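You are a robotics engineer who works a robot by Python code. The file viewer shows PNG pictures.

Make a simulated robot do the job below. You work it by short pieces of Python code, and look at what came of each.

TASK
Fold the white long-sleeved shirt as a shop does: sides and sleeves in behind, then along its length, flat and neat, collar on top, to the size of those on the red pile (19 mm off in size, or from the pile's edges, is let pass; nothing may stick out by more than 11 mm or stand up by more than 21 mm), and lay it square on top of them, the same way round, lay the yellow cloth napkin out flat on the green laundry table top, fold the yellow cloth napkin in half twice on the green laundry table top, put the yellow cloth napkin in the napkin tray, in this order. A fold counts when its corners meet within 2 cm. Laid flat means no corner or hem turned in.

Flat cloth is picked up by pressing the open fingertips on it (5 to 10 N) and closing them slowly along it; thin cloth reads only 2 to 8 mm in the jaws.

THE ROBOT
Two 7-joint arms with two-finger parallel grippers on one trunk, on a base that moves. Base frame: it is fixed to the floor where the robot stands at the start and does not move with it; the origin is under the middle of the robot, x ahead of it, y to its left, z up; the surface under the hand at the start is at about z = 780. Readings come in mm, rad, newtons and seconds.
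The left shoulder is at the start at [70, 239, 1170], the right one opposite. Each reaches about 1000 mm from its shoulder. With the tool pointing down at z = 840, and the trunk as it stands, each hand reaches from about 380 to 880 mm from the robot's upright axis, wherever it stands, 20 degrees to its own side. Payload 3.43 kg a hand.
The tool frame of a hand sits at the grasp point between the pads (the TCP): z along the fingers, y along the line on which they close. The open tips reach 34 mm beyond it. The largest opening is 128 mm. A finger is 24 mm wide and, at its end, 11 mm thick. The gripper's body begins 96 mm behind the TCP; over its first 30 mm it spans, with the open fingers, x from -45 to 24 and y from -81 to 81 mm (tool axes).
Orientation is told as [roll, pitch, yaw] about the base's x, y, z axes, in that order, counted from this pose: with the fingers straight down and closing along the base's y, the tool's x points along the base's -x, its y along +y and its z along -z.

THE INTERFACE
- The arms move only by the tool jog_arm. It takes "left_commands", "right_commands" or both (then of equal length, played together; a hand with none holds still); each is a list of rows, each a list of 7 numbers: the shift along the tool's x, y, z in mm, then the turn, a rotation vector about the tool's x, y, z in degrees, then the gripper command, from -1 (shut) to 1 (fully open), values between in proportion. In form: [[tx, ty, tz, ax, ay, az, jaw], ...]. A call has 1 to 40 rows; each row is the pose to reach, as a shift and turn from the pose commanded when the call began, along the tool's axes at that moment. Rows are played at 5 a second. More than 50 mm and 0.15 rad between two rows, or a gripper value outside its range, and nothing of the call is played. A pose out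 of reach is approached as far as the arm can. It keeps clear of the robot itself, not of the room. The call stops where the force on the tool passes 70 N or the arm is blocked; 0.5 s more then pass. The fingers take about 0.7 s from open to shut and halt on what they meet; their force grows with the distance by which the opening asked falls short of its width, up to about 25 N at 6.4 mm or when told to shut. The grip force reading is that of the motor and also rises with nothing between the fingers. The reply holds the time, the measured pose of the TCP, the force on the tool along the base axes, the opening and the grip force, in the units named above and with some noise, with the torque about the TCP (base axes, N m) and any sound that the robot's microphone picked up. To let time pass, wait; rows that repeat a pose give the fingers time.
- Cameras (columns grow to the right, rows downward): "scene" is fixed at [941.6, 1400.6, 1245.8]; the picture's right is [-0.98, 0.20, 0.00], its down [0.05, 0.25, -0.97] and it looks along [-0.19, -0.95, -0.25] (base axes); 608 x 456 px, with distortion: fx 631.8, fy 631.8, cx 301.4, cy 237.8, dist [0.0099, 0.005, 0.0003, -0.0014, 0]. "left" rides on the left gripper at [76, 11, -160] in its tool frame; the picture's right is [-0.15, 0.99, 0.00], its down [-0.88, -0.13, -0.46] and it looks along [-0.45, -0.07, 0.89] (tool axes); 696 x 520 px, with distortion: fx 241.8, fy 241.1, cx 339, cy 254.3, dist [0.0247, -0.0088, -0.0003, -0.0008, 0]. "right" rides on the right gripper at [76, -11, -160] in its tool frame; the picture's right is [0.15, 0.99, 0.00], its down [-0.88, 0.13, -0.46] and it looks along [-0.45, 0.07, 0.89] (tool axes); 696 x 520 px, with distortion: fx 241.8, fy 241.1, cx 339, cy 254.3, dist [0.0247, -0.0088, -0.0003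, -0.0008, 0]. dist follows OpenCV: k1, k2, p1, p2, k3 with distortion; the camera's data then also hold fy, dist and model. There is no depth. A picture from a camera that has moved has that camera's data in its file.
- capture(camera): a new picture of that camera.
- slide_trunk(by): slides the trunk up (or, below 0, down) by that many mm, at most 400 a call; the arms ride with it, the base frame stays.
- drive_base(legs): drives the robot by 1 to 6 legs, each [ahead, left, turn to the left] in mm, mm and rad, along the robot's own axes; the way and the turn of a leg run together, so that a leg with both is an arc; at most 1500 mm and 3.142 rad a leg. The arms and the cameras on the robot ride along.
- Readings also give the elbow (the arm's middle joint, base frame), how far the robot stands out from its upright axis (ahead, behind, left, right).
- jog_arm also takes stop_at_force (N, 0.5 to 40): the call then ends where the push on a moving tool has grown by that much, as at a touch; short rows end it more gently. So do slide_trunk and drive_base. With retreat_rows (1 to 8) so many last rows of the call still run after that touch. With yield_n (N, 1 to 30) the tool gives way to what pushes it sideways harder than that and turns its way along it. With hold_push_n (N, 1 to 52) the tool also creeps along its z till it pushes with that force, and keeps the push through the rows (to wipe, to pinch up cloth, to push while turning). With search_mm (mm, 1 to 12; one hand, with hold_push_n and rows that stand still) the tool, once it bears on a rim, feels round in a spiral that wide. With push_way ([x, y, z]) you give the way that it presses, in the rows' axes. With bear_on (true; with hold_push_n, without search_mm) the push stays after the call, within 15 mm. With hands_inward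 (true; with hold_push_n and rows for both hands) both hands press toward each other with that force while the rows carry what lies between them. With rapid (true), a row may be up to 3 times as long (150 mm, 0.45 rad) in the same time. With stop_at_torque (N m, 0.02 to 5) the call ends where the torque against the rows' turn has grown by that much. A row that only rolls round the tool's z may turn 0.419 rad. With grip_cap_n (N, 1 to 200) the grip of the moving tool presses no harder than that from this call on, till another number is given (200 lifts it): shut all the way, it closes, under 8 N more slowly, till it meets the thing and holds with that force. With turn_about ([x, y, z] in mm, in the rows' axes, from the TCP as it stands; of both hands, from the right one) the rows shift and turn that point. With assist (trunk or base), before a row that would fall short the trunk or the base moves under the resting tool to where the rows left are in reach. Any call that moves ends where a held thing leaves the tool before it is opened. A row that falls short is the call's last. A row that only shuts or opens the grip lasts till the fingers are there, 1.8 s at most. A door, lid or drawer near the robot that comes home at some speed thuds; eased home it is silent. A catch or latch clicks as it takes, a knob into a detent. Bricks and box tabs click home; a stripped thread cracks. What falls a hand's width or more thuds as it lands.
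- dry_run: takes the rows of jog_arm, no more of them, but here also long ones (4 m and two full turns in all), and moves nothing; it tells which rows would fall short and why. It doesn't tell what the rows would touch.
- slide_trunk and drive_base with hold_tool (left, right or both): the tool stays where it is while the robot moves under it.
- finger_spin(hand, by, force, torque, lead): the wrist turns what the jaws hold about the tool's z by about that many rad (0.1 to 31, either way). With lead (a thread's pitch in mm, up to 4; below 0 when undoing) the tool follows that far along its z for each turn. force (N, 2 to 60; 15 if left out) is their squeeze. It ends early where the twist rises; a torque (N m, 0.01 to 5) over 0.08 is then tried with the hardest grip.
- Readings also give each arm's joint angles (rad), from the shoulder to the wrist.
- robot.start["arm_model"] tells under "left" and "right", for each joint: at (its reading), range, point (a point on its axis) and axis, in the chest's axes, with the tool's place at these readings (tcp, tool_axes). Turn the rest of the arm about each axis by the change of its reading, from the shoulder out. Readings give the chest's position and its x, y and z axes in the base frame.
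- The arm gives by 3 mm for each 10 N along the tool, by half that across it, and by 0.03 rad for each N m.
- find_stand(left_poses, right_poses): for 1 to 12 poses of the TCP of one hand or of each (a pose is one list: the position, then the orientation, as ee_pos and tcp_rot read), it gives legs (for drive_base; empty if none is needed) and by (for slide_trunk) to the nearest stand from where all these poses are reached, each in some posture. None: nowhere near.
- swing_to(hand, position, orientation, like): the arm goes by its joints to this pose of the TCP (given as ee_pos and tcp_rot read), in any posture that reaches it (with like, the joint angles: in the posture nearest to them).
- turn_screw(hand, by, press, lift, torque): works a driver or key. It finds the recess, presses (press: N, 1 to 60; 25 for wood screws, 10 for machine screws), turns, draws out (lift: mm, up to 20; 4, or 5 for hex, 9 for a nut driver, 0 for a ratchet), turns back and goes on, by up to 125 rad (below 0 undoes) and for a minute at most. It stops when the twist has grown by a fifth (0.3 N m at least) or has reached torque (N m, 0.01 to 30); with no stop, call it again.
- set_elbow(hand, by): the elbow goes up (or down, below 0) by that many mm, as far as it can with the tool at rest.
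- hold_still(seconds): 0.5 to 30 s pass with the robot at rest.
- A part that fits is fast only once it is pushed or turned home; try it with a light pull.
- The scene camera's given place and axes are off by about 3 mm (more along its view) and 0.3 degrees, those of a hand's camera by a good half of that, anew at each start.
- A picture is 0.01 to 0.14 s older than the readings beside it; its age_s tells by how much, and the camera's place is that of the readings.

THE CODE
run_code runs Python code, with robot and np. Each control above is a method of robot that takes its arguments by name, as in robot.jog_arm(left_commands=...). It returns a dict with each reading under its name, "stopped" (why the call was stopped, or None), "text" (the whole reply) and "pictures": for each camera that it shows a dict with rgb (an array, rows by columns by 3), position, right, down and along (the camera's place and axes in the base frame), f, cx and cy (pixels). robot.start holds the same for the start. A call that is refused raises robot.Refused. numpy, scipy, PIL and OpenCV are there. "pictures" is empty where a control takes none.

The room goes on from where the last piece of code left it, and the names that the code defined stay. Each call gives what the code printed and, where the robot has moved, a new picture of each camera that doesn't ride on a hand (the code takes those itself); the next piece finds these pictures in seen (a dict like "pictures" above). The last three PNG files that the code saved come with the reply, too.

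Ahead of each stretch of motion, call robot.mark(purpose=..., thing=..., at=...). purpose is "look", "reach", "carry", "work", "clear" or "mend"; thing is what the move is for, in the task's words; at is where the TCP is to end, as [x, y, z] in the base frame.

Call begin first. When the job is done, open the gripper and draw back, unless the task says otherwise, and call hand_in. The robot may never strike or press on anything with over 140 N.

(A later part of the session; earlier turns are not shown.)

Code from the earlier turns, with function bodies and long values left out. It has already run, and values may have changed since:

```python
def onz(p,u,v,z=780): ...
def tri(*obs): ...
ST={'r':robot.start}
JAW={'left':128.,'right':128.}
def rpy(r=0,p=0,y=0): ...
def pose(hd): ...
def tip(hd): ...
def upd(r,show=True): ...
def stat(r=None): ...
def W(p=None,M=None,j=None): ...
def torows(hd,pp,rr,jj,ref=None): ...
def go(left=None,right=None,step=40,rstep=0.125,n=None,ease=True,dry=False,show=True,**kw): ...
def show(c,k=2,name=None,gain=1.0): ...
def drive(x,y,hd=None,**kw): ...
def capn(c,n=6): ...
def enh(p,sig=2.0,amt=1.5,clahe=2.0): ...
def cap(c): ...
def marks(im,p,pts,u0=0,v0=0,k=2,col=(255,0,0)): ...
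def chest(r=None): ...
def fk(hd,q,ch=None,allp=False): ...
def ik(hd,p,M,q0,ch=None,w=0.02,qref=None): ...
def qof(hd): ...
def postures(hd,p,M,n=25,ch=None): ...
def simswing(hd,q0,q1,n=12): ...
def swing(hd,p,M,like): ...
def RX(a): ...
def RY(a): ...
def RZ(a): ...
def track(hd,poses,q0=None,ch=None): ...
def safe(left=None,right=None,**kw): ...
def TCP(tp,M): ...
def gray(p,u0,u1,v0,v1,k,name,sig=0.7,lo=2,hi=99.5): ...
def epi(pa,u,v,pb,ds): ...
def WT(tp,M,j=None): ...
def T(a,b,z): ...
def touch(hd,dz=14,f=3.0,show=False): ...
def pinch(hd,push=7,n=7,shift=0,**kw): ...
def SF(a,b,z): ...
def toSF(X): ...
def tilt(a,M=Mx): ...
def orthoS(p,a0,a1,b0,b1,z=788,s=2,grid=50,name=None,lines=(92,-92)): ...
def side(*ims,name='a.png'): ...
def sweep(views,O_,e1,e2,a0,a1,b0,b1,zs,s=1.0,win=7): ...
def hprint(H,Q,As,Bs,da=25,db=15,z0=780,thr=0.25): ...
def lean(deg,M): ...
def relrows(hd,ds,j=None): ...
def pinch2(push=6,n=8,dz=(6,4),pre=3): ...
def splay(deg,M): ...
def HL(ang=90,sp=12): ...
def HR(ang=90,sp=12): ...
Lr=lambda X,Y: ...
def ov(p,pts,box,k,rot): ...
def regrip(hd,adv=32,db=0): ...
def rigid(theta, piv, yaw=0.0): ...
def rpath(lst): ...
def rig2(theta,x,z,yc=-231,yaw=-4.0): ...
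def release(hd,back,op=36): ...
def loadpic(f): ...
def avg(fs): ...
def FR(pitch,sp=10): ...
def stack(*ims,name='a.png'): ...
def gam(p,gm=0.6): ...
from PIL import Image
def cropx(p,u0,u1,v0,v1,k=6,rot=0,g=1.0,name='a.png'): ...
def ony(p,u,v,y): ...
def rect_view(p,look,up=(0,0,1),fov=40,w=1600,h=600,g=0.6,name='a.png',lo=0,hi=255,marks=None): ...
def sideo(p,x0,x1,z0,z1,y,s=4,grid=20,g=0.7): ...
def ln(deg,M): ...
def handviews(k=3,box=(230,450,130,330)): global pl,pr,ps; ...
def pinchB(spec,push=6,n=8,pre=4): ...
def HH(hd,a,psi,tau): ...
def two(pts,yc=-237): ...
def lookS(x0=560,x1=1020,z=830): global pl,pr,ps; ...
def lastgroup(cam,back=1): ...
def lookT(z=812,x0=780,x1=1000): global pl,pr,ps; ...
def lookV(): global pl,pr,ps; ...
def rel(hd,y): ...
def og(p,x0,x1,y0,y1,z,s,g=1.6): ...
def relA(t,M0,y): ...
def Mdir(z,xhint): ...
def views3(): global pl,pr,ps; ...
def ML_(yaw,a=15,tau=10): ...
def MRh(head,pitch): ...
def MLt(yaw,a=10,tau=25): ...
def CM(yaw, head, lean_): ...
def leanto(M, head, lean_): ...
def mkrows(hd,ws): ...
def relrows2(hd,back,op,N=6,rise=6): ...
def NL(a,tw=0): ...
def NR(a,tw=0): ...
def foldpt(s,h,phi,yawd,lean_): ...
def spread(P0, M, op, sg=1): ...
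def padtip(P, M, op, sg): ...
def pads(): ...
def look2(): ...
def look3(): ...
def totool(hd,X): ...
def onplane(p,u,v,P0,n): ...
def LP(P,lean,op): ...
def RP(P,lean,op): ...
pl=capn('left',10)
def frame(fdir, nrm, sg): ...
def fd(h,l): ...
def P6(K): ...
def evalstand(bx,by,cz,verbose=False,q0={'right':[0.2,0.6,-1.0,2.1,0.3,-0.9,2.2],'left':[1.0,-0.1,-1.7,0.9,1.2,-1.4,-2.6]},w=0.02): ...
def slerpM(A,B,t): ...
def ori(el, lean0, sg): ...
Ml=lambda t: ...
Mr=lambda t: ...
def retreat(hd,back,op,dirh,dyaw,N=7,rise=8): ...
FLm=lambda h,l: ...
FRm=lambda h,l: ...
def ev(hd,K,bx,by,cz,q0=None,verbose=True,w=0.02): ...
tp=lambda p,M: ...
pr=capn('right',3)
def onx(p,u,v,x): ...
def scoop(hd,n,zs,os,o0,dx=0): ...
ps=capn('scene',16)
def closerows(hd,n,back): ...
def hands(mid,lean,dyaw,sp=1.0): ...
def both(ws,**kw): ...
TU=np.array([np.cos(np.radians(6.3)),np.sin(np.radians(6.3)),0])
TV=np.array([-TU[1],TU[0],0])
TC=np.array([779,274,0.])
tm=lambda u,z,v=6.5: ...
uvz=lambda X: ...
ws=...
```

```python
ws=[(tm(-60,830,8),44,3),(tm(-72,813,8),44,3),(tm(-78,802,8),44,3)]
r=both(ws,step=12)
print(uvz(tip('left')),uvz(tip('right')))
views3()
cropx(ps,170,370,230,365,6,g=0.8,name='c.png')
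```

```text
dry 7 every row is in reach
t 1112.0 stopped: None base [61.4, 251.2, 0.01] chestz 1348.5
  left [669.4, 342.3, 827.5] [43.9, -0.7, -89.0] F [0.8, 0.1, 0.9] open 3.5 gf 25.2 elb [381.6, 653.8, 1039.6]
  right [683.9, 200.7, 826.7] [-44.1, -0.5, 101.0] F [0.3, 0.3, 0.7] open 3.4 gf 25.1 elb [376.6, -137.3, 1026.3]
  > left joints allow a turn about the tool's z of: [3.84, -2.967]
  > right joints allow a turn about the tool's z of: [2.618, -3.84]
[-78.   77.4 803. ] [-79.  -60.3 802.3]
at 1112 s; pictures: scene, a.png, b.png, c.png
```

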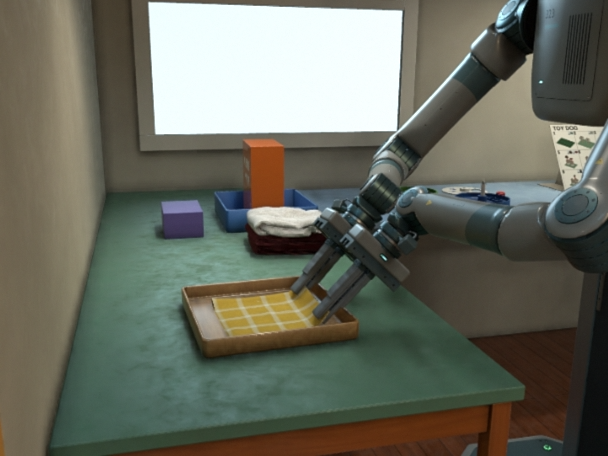

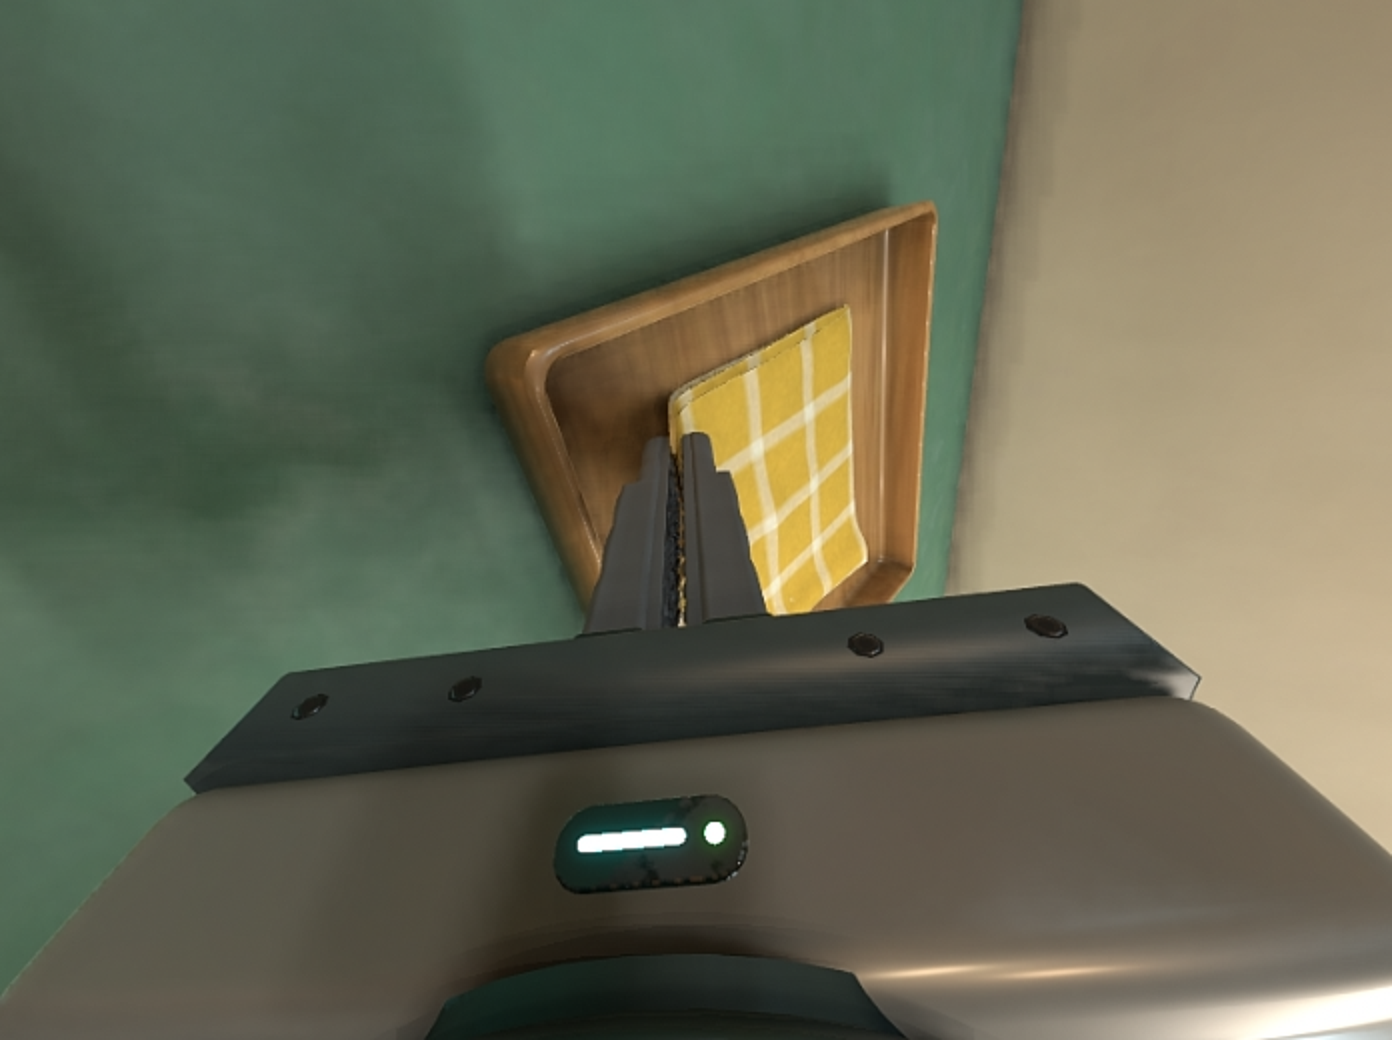

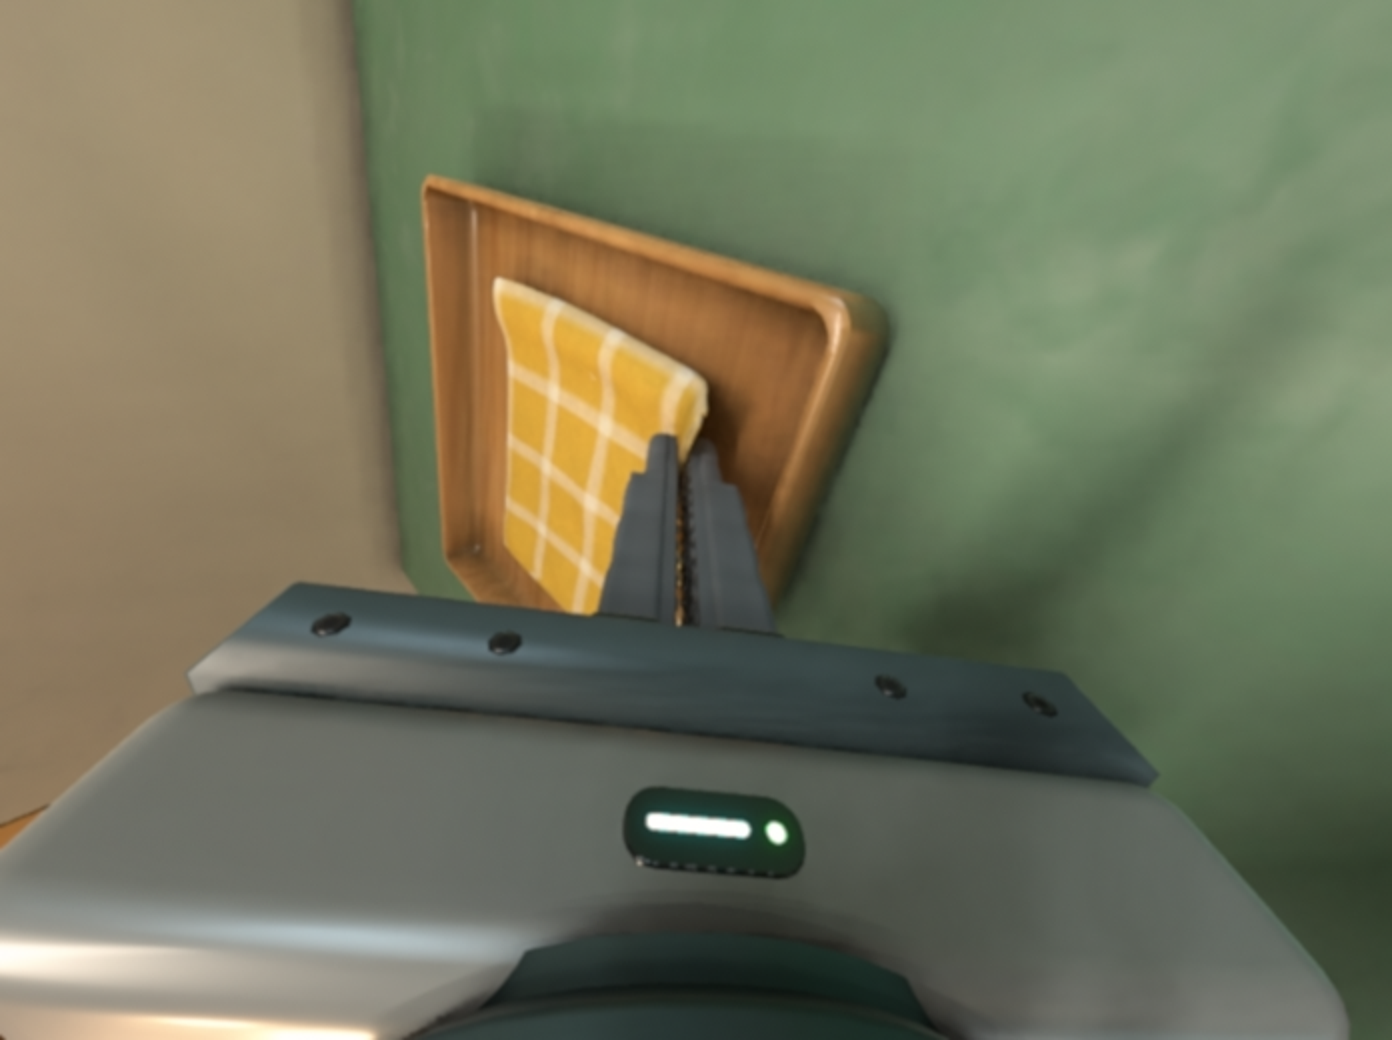

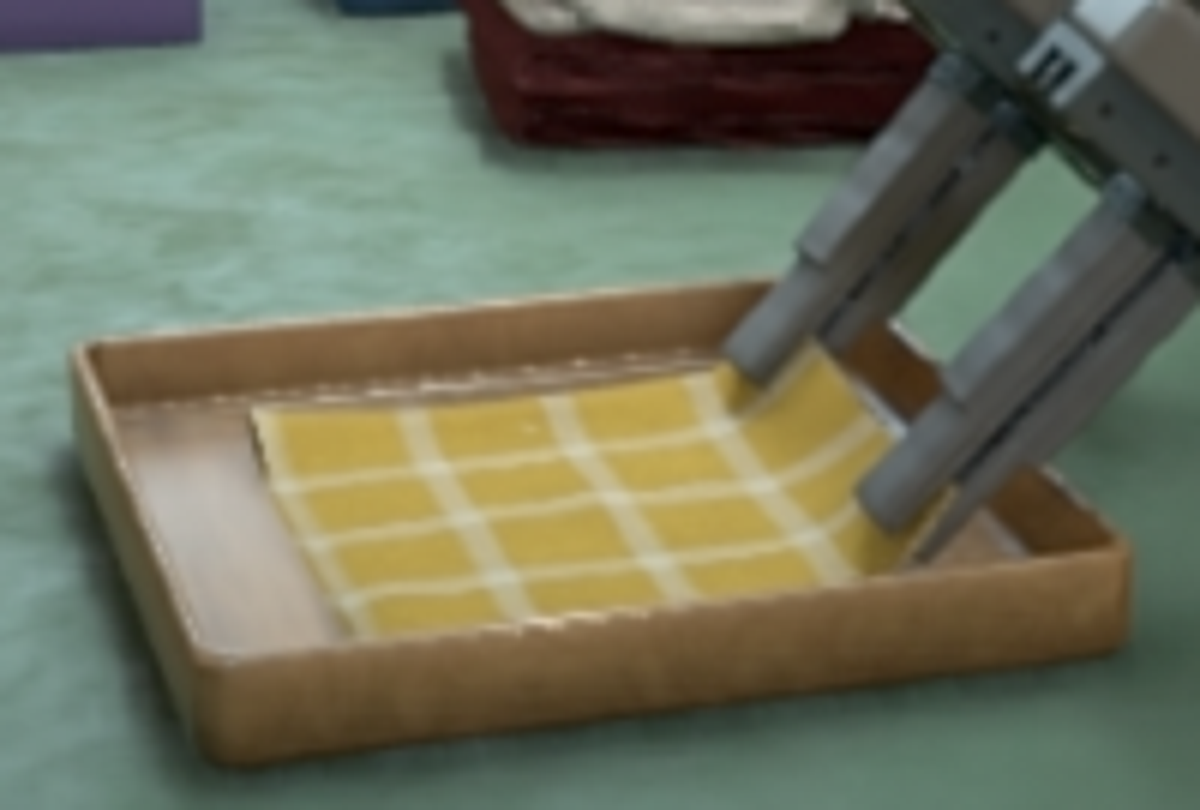

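```python
def outrows(hd,op=18):
    p,M=pose(hd); n=M[:,1]*np.sign(M[2,1]); f=M[:,2]; o=ST['r'][hd+'_opening']; s=(op-o)/2
    ds=[n*s*0.5,n*s]+[n*s-f*b-n*k for b,k in [(4,0.5),(10,1),(18,2),(27,3),(37,3),(48,2),(60,-2),(72,-10),(80,-18)]]
    rows=relrows(hd,ds,op); rows[0][6]=(o+s)/64-1; return rows
L=outrows('left'); R=outrows('right')
r=robot.dry_run(left_commands=L,right_commands=R); print(r['text'][:300])
if 'every row is in reach' in r['text']:
    robot.mark(purpose='clear',thing='yellow cloth napkin',at=[630,342,902])
    r=robot.jog_arm(left_commands=L,right_commands=R); upd(r); JAW['left']=JAW['right']=18
    print(uvz(tip('left')),uvz(tip('right')))
    views3(); cropx(ps,170,370,230,365,6,g=0.8,name='c.png')
```

```text
every row is in reach
t 1114.7 stopped: None base [61.4, 251.2, 0.01] chestz 1349.0
  left [632.0, 343.3, 903.4] [43.7, -0.7, -89.2] F [-0.1, -0.4, -0.4] open 17.6 gf 0.0 elb [384.2, 670.3, 1054.1]
  right [648.7, 193.5, 902.2] [-44.0, -0.6, 101.1] F [0.9, -0.2, -0.3] open 17.7 gf 0.0 elb [375.7, -159.6, 1039.7]
  > left joints allow a turn about the tool's z of: [3.84, -2.967]
  > right joints allow a turn about the tool's z of: [2.793, -3.84]
[-115.1   82.4  878.8] [-114.9  -63.5  877.7]
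at 1115 s; pictures: scene, a.png, b.png, c.png
```

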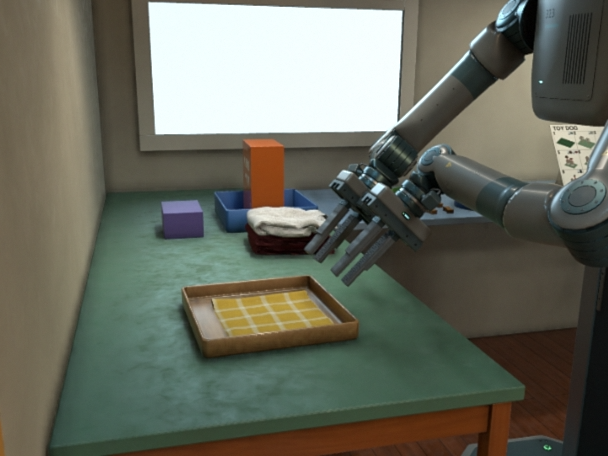

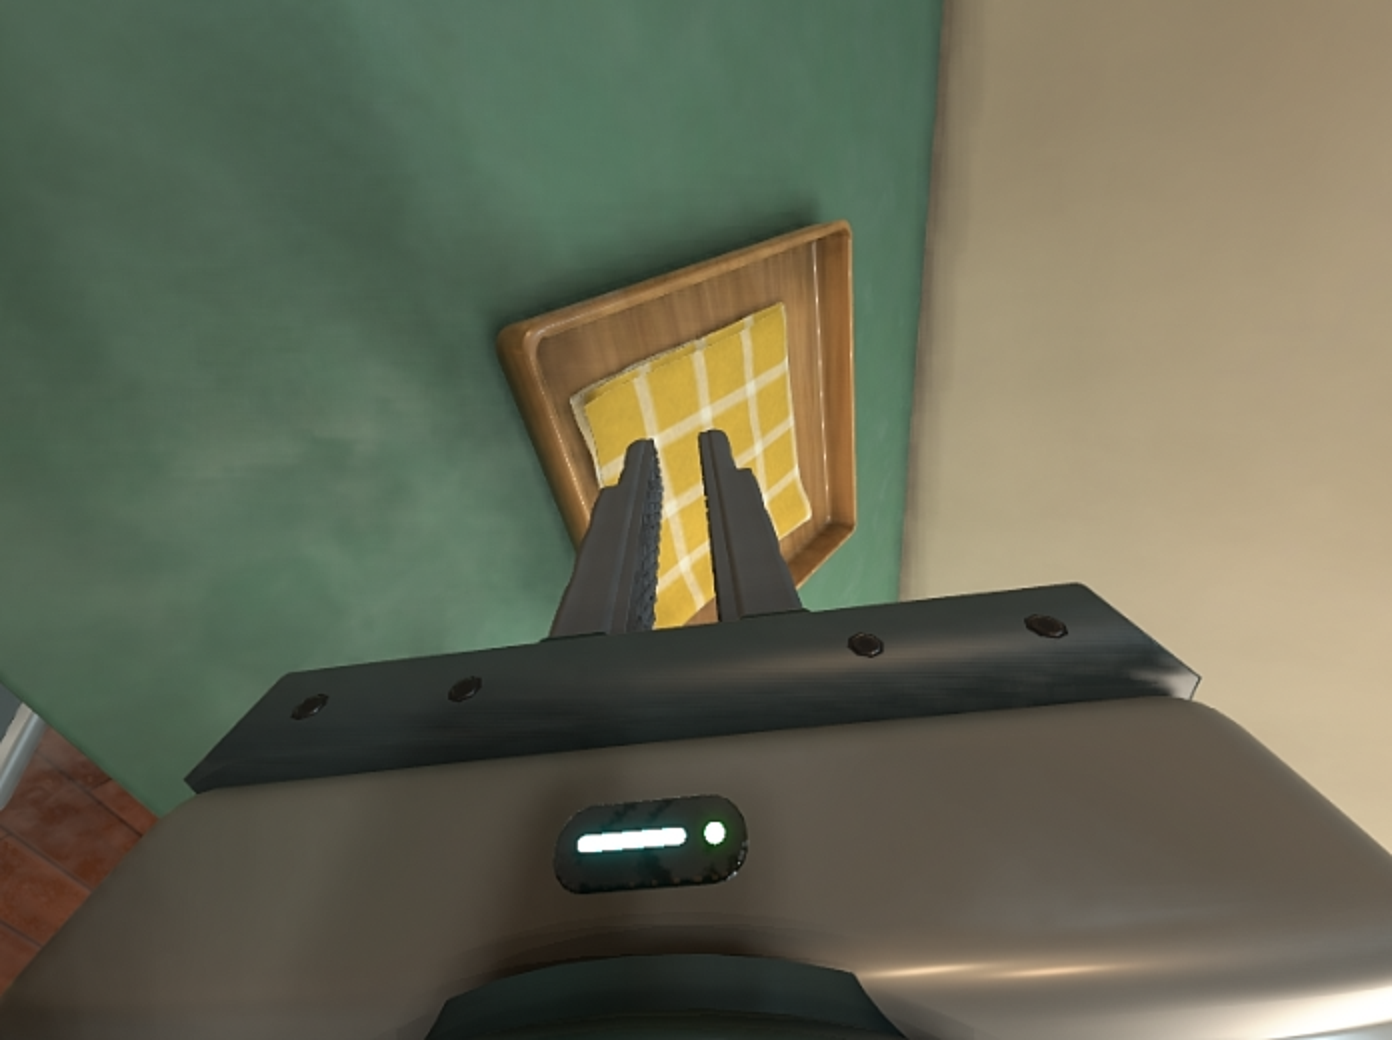

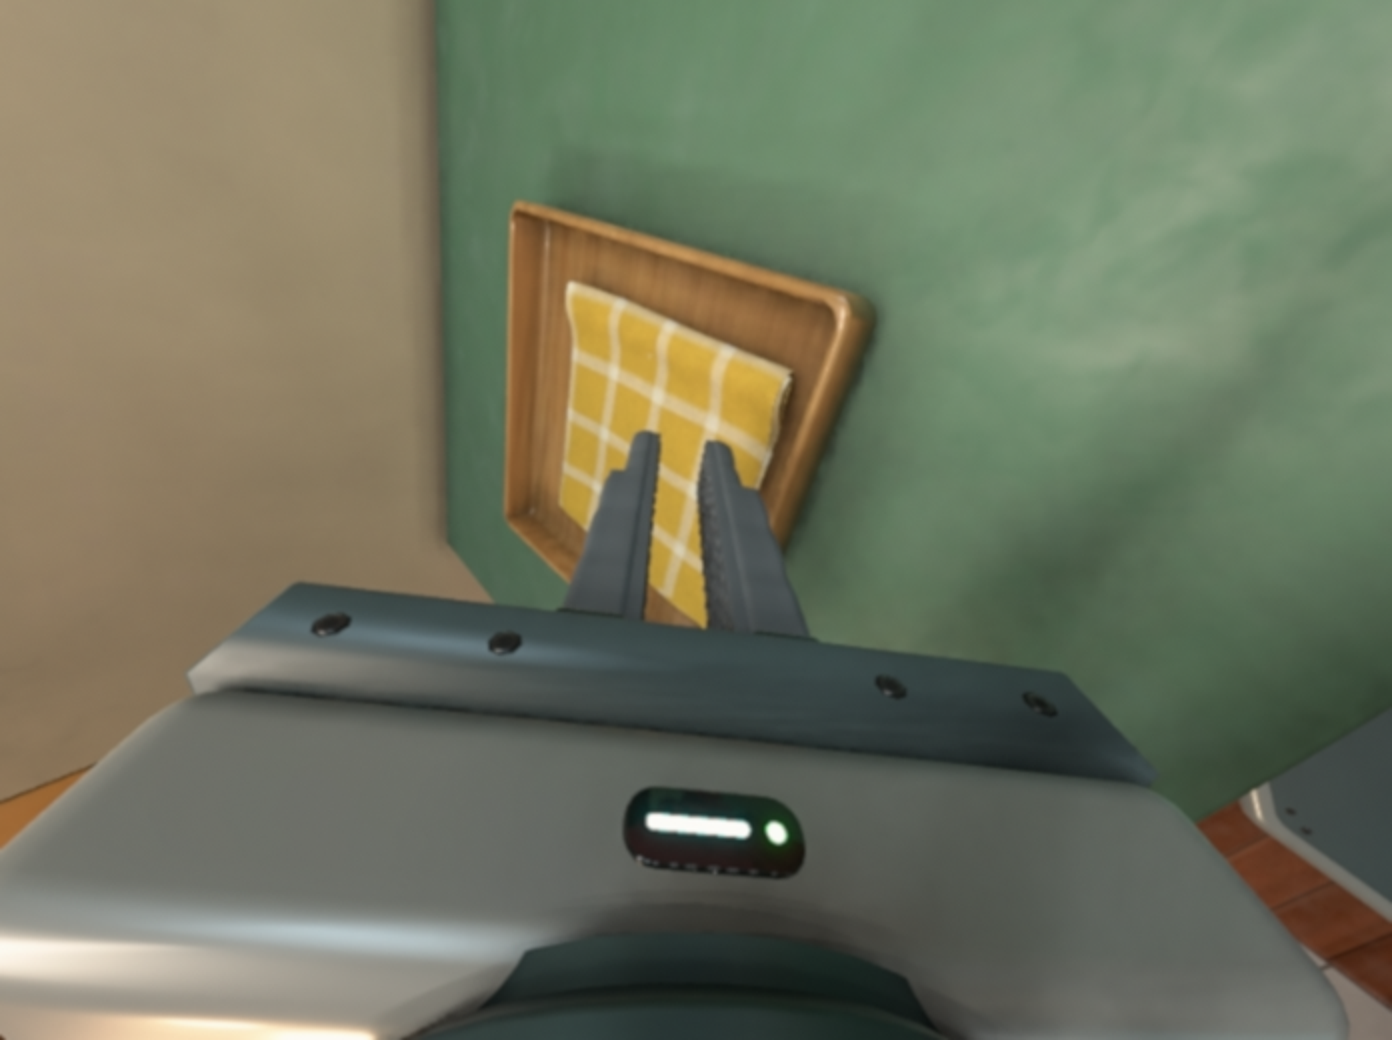

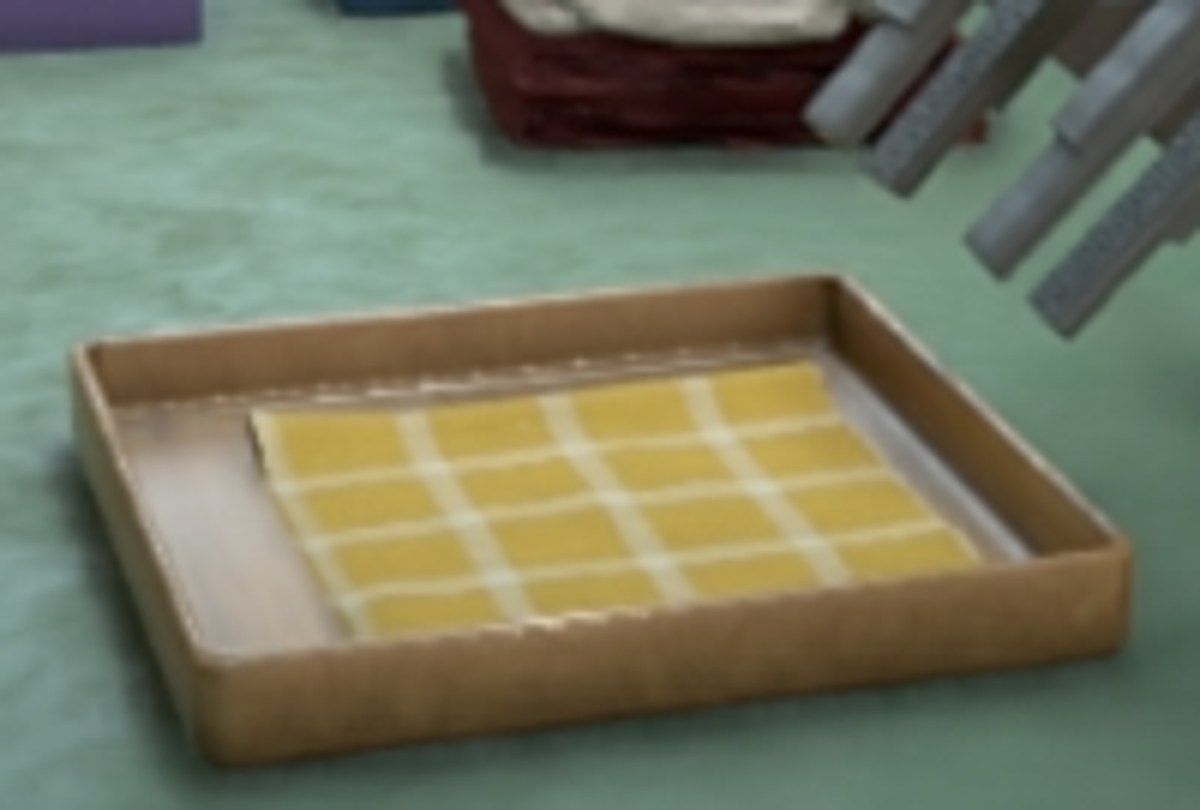

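```python
pl8=capn('left',12); PLA=pl8
cropx(pl8,275,335,175,245,16,g=1.1,name='a.png')
og(pl8,620,940,120,440,791,3,1.2).save('b.png')
cropx(pl8,355,410,135,185,18,g=1.1,name='c.png')
```

```text
at 1115 s; pictures: a.png, b.png, c.png
```

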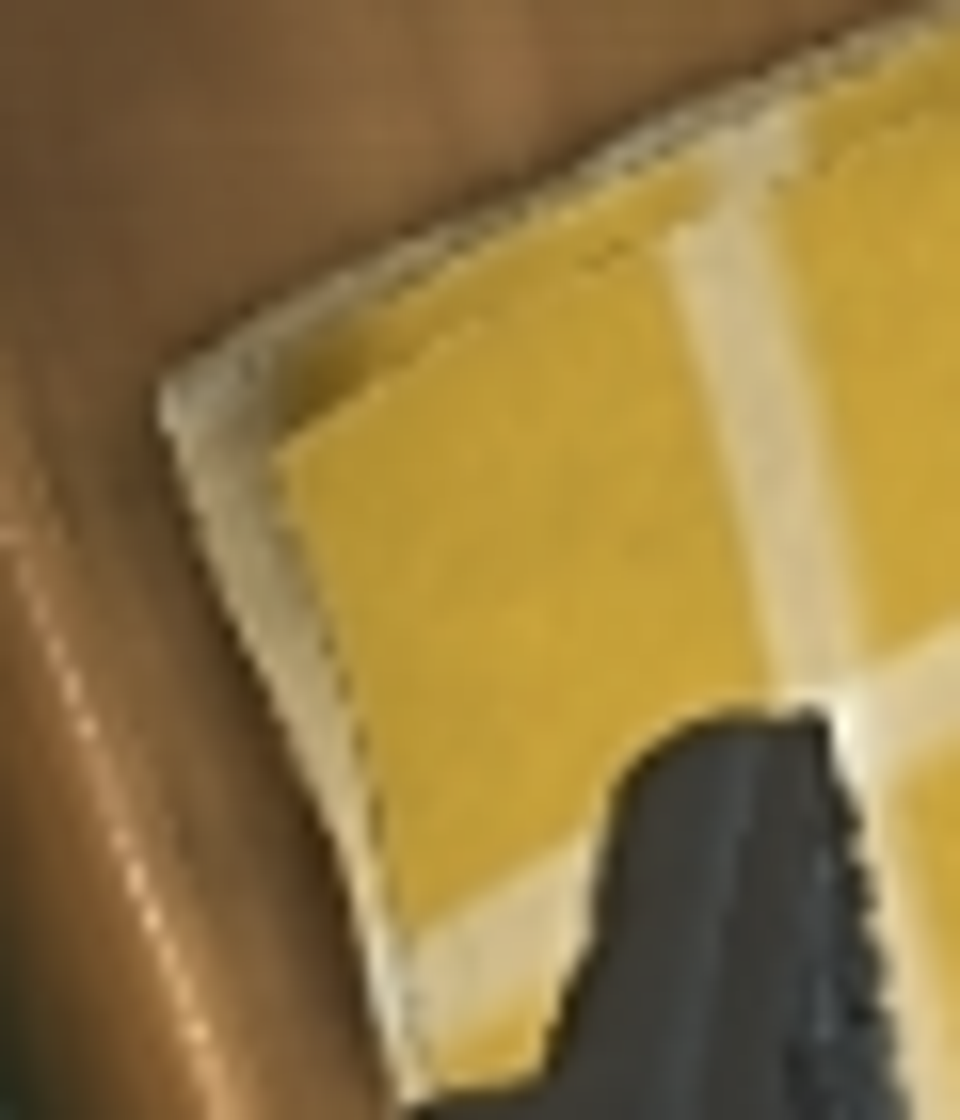

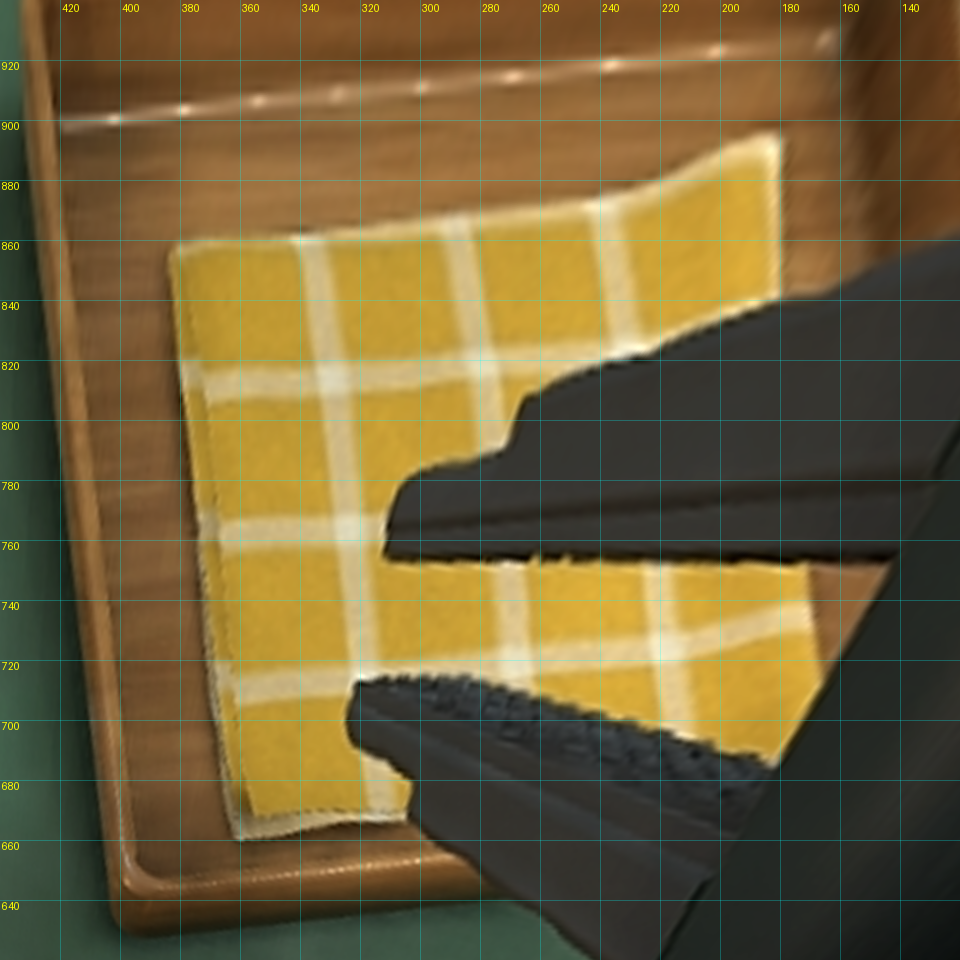

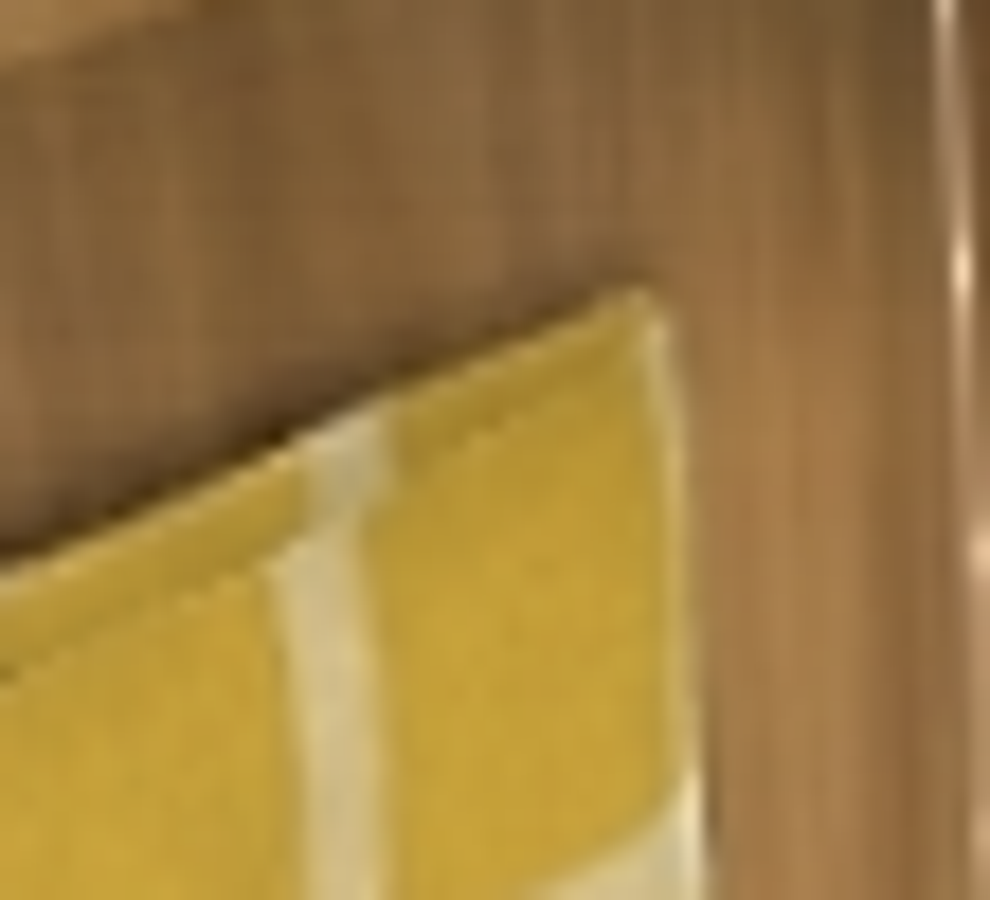

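```python
for yaw in (90,-90):
    Mb=rpy(0,0,yaw); t=lambda p: np.array(p,float)+34*Mb[:,2]
    K=[('above',t((666,-550,1110)),Mb),('grip',t((666,-550,994)),Mb),('up',t((666,-550,1140)),Mb),('mid',t((740,-250,1145)),Mb),('over',t((833,-4,1100)),Mb),('down',t((833,-4,990)),Mb)]
    for st in [(147,0,1349),(147,-60,1349)]:
        print(yaw,st); ev('right',K,*st)
s0=robot.start['pictures']['scene']['rgb']
I=Image.new('RGB',(1400,900))
I.paste(Image.fromarray(s0[120:300,150:350]).resize((700,630),Image.BICUBIC),(0,0)); I.paste(Image.fromarray(ps['rgb'][120:300,150:350]).resize((700,630),Image.BICUBIC),(700,0)); I.crop((0,0,1400,630)).save('a.png')
```

```text
90 (147, 0, 1349)
r above    [ 1.53  1.35 -1.53  1.74  1.56 -1.57 -1.18] err 0.0 mg 0.43 elb [ 342. -648. 1346.] wr [ 666. -550. 1346.]
r grip     [ 1.16  1.31 -1.38  1.69  1.44 -1.38 -1.19] err 0.0 mg 0.63 elb [ 348. -643. 1299.] wr [ 666. -550. 1230.]
r up       [ 1.63  1.35 -1.58  1.74  1.59 -1.62 -1.18] err 0.0 mg 0.38 elb [ 343. -648. 1357.] wr [ 666. -550. 1376.]
r mid      [ 1.75  0.79 -1.75  1.82  1.68 -1.5  -0.55] err 0.0 mg 0.51 elb [ 536. -519. 1403.] wr [ 740. -250. 1381.]
r over     [ 1.62  0.18 -1.7   1.25  1.65 -1.47 -0.5 ] err 0.0 mg 0.53 elb [ 643. -282. 1366.] wr [ 833.   -4. 1336.]
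r down     [ 1.41  0.16 -1.66  1.2   1.47 -1.41 -0.52] err 0.0 mg 0.57 elb [ 639. -275. 1282.] wr [ 833.   -4. 1226.]
90 (147, -60, 1349)
r above    [ 1.57  1.3  -1.58  1.86  1.57 -1.56 -1.01] err 0.0 mg 0.44 elb [ 363. -701. 1349.] wr [ 666. -550. 1346.]
r grip     [ 1.21  1.26 -1.44  1.81  1.41 -1.39 -1.02] err 0.0 mg 0.62 elb [ 368. -696. 1296.] wr [ 666. -550. 1230.]
r up       [ 1.67  1.29 -1.62  1.85  1.61 -1.61 -1.01] err 0.0 mg 0.4 elb [ 364. -701. 1362.] wr [ 666. -550. 1376.]
r mid      [ 1.75  0.67 -1.75  1.82  1.7  -1.47 -0.45] err 0.0 mg 0.53 elb [ 566. -539. 1410.] wr [ 740. -250. 1381.]
r over     [ 1.6   0.05 -1.68  1.13  1.65 -1.49 -0.49] err 0.0 mg 0.45 elb [ 645. -284. 1361.] wr [ 833.   -4. 1336.]
r down     [ 1.4   0.03 -1.64  1.06  1.46 -1.43 -0.52] err 0.0 mg 0.43 elb [ 639. -276. 1277.] wr [ 833.   -4. 1226.]
-90 (147, 0, 1349)
r above    [ 2.13  1.04 -2.57  2.3   1.04 -1.25 -3.  ] err 221.0 mg 0.0 elb [ 427. -597. 1451.] wr [ 571. -349. 1272.]
r grip     [ 1.83  1.07 -2.57  2.12  0.76 -1.02 -3.  ] err 191.2 mg 0.0 elb [ 437. -605. 1381.] wr [ 575. -394. 1155.]
r up       [ 2.21  1.03 -2.57  2.33  1.1  -1.29 -3.  ] err 228.0 mg 0.0 elb [ 421. -596. 1468.] wr [ 568. -342. 1299.]
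r mid      [ 2.26  0.49 -2.57  2.19  1.42 -0.79 -3.  ] err 115.1 mg 0.0 elb [ 530. -425. 1574.] wr [ 632. -204. 1339.]
r over     [ 1.92  0.16 -2.17  1.71  1.57 -0.98 -3.  ] err 112.7 mg 0.0 elb [ 624. -278. 1478.] wr [ 716.    0. 1310.]
r down     [ 1.88  0.   -2.48  1.63  1.57 -0.64 -3.  ] err 97.2 mg 0.0 elb [ 632. -219. 1456.] wr [ 726.  -12. 1206.]
-90 (147, -60, 1349)
r above    [ 2.16  0.97 -2.57  2.34  1.11 -1.2  -3.  ] err 187.3 mg 0.0 elb [ 445. -640. 1470.] wr [ 568. -385. 1286.]
r grip     [ 1.88  0.99 -2.57  2.18  0.87 -1.03 -3.  ] err 160.7 mg 0.0 elb [ 463. -645. 1399.] wr [ 578. -417. 1177.]
r up       [ 2.23  0.96 -2.57  2.37  1.17 -1.22 -3.  ] err 194.3 mg 0.0 elb [ 437. -638. 1488.] wr [ 564. -379. 1312.]
r mid      [ 2.27  0.36 -2.57  2.15  1.51 -0.7  -3.  ] err 101.7 mg 0.0 elb [ 544. -433. 1592.] wr [ 639. -225. 1343.]
r over     [ 1.83  0.09 -2.03  1.61  1.57 -1.1  -3.  ] err 110.8 mg 0.0 elb [ 634. -306. 1448.] wr [ 718.   -7. 1315.]
r down     [ 1.8  -0.03 -2.33  1.54  1.57 -0.78 -3.  ] err 99.0 mg 0.0 elb [ 637. -260. 1426.] wr [ 725.  -15. 1210.]
at 1115 s; pictures: a.png
```

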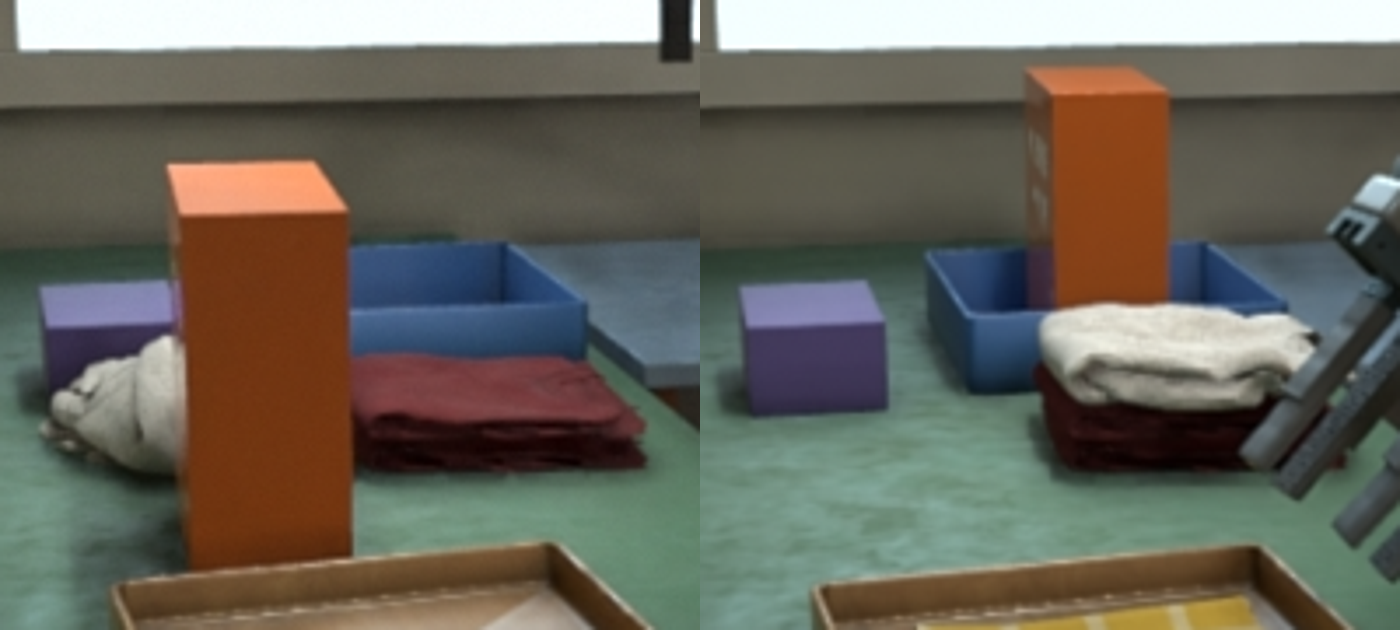

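```python
Mb=rpy(0,0,90); Mr0=pose('right')[1]; Ml0=pose('left')[1]; MLrest=FLm(-5,28)
robot.mark(purpose='reach',thing='orange box',at=[666,-550,994])
Rw=[W((640,140,985),slerpM(Mr0,Mb,0.25),40),W((605,-90,1085),slerpM(Mr0,Mb,0.7),90),W((580,-299,1120),Mb,128)]
Lw=[W((590,375,950),slerpM(Ml0,MLrest,0.3),40),W((510,460,975),slerpM(Ml0,MLrest,0.7),90),W((460,520,980),MLrest,128)]
r=safe(left=Lw,right=Rw,step=45)
pr=capn('right',8); PRA=pr
Image.fromarray(pr['rgb']).resize((1392,1040),Image.BICUBIC).save('b.png')
```

```text
dry 14 left hand would fall short: row 9, 10, 11, 12, 13, 14 (row 9: joint 4 at its end (1 is at the shoulder); short by 16.0 mm and 0.017 rad; the last pose is in reach with the trunk moved by 100.0 mm; with assist the robot looks for a place from which the rows are in reach)
Traceback (most recent call last):
  File "code392", line 5, in <module>
    r=safe(left=Lw,right=Rw,step=45)
  File "code28", line 5, in safe
    if 'every row is in reach' not in r['text']: raise RuntimeError('not in reach')
                                                 ^^^^^^^^^^^^^^^^^^^^^^^^^^^^^^^^^^
RuntimeError: not in reach
at 1115 s; pictures: scene
```

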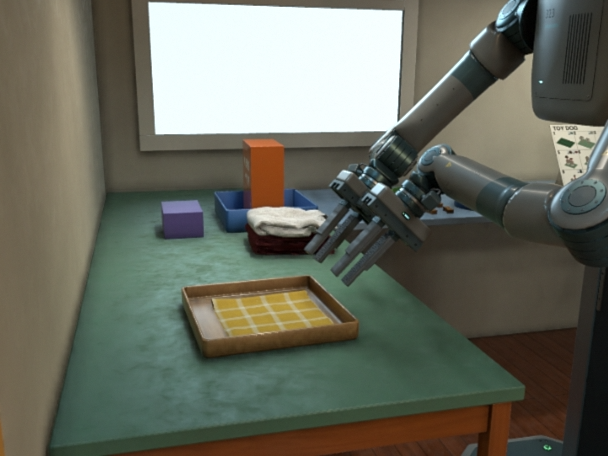

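```python
MLrest=FLm(5,22)
Lw=[W((595,385,935),slerpM(Ml0,MLrest,0.3),40),W((530,540,945),slerpM(Ml0,MLrest,0.7),90),W((470,660,940),MLrest,128)]
r=safe(left=Lw,right=Rw,step=45)
pr=capn('right',8); PRA=pr
Image.fromarray(pr['rgb']).resize((1392,1040),Image.BICUBIC).save('b.png')
```

```text
dry 14 every row is in reach
t 1118.1 stopped: None base [61.4, 251.2, 0.01] chestz 1349.1
  left [468.5, 660.7, 939.1] [22.1, 0.0, -84.9] F [-0.1, -0.3, 0.5] open 127.9 gf 0.1 elb [186.6, 912.4, 1268.6]
  right [577.2, -303.7, 1119.3] [-0.2, -0.1, 90.1] F [-0.6, 0.0, -0.2] open 125.5 gf 0.1 elb [257.1, -395.1, 1288.0]
  > left joints allow a turn about the tool's z of: [2.793, -4.538]
  > right joints allow a turn about the tool's z of: [4.189, -1.745]
at 1118 s; pictures: scene, b.png
```

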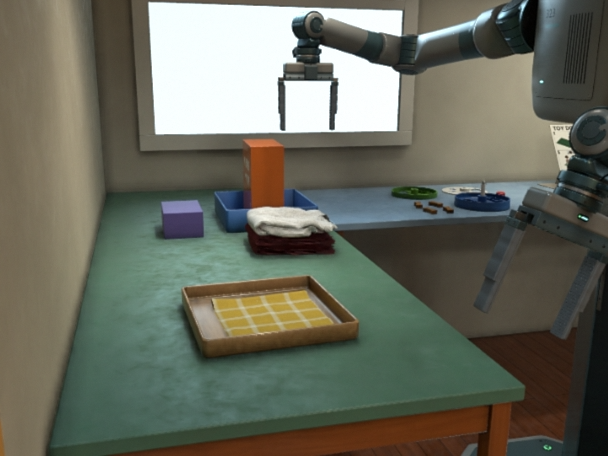

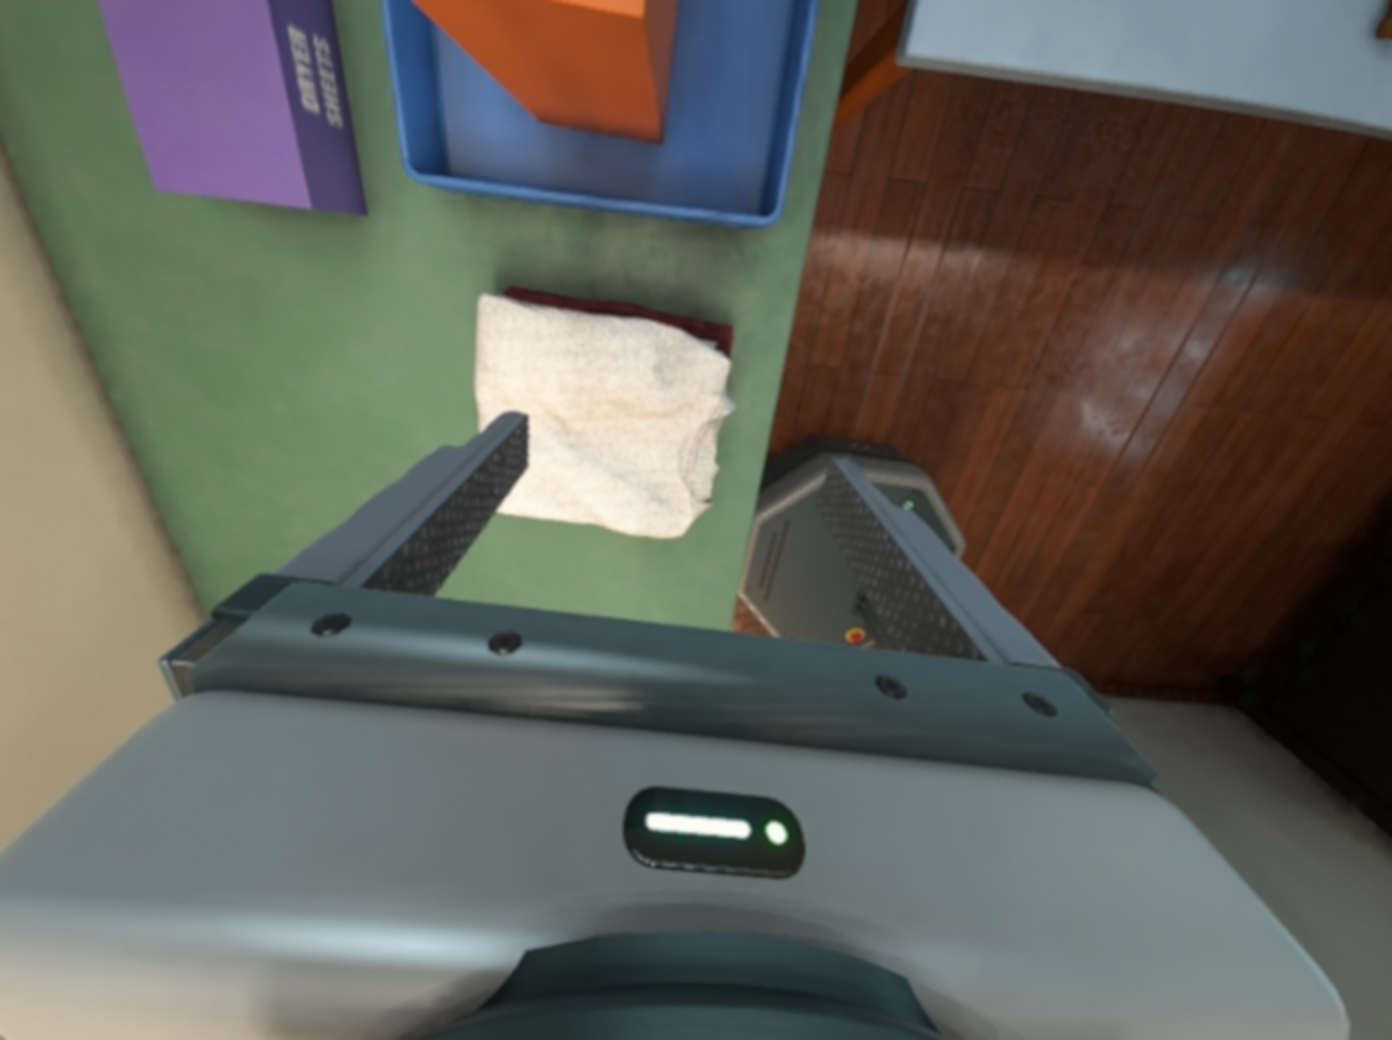

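```python
og(PRA,480,790,-380,-80,866,3.5,1.8).save('a.png')
ps=capn('scene',16); cropx(ps,235,350,195,265,12,g=1.1,name='b.png')
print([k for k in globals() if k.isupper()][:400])
```

```text
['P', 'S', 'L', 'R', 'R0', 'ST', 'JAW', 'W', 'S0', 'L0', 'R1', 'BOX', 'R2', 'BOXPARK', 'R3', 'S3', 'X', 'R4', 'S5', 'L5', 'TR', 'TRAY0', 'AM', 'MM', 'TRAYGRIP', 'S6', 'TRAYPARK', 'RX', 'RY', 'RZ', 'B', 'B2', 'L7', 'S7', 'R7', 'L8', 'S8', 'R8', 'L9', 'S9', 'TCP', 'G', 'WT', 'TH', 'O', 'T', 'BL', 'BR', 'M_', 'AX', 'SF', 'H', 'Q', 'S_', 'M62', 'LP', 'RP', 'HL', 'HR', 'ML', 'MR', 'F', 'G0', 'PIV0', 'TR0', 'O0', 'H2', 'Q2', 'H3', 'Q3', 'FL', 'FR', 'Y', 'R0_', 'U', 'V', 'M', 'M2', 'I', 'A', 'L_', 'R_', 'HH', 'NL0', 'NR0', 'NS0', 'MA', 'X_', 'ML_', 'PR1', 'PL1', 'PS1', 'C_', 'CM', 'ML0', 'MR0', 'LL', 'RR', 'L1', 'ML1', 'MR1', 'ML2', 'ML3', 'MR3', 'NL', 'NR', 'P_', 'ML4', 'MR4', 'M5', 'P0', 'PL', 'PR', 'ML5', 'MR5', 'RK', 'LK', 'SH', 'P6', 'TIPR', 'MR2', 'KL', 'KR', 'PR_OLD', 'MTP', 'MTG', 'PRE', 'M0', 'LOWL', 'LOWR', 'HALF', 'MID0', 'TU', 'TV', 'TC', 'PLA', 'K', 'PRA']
at 1118 s; pictures: a.png, b.png
```

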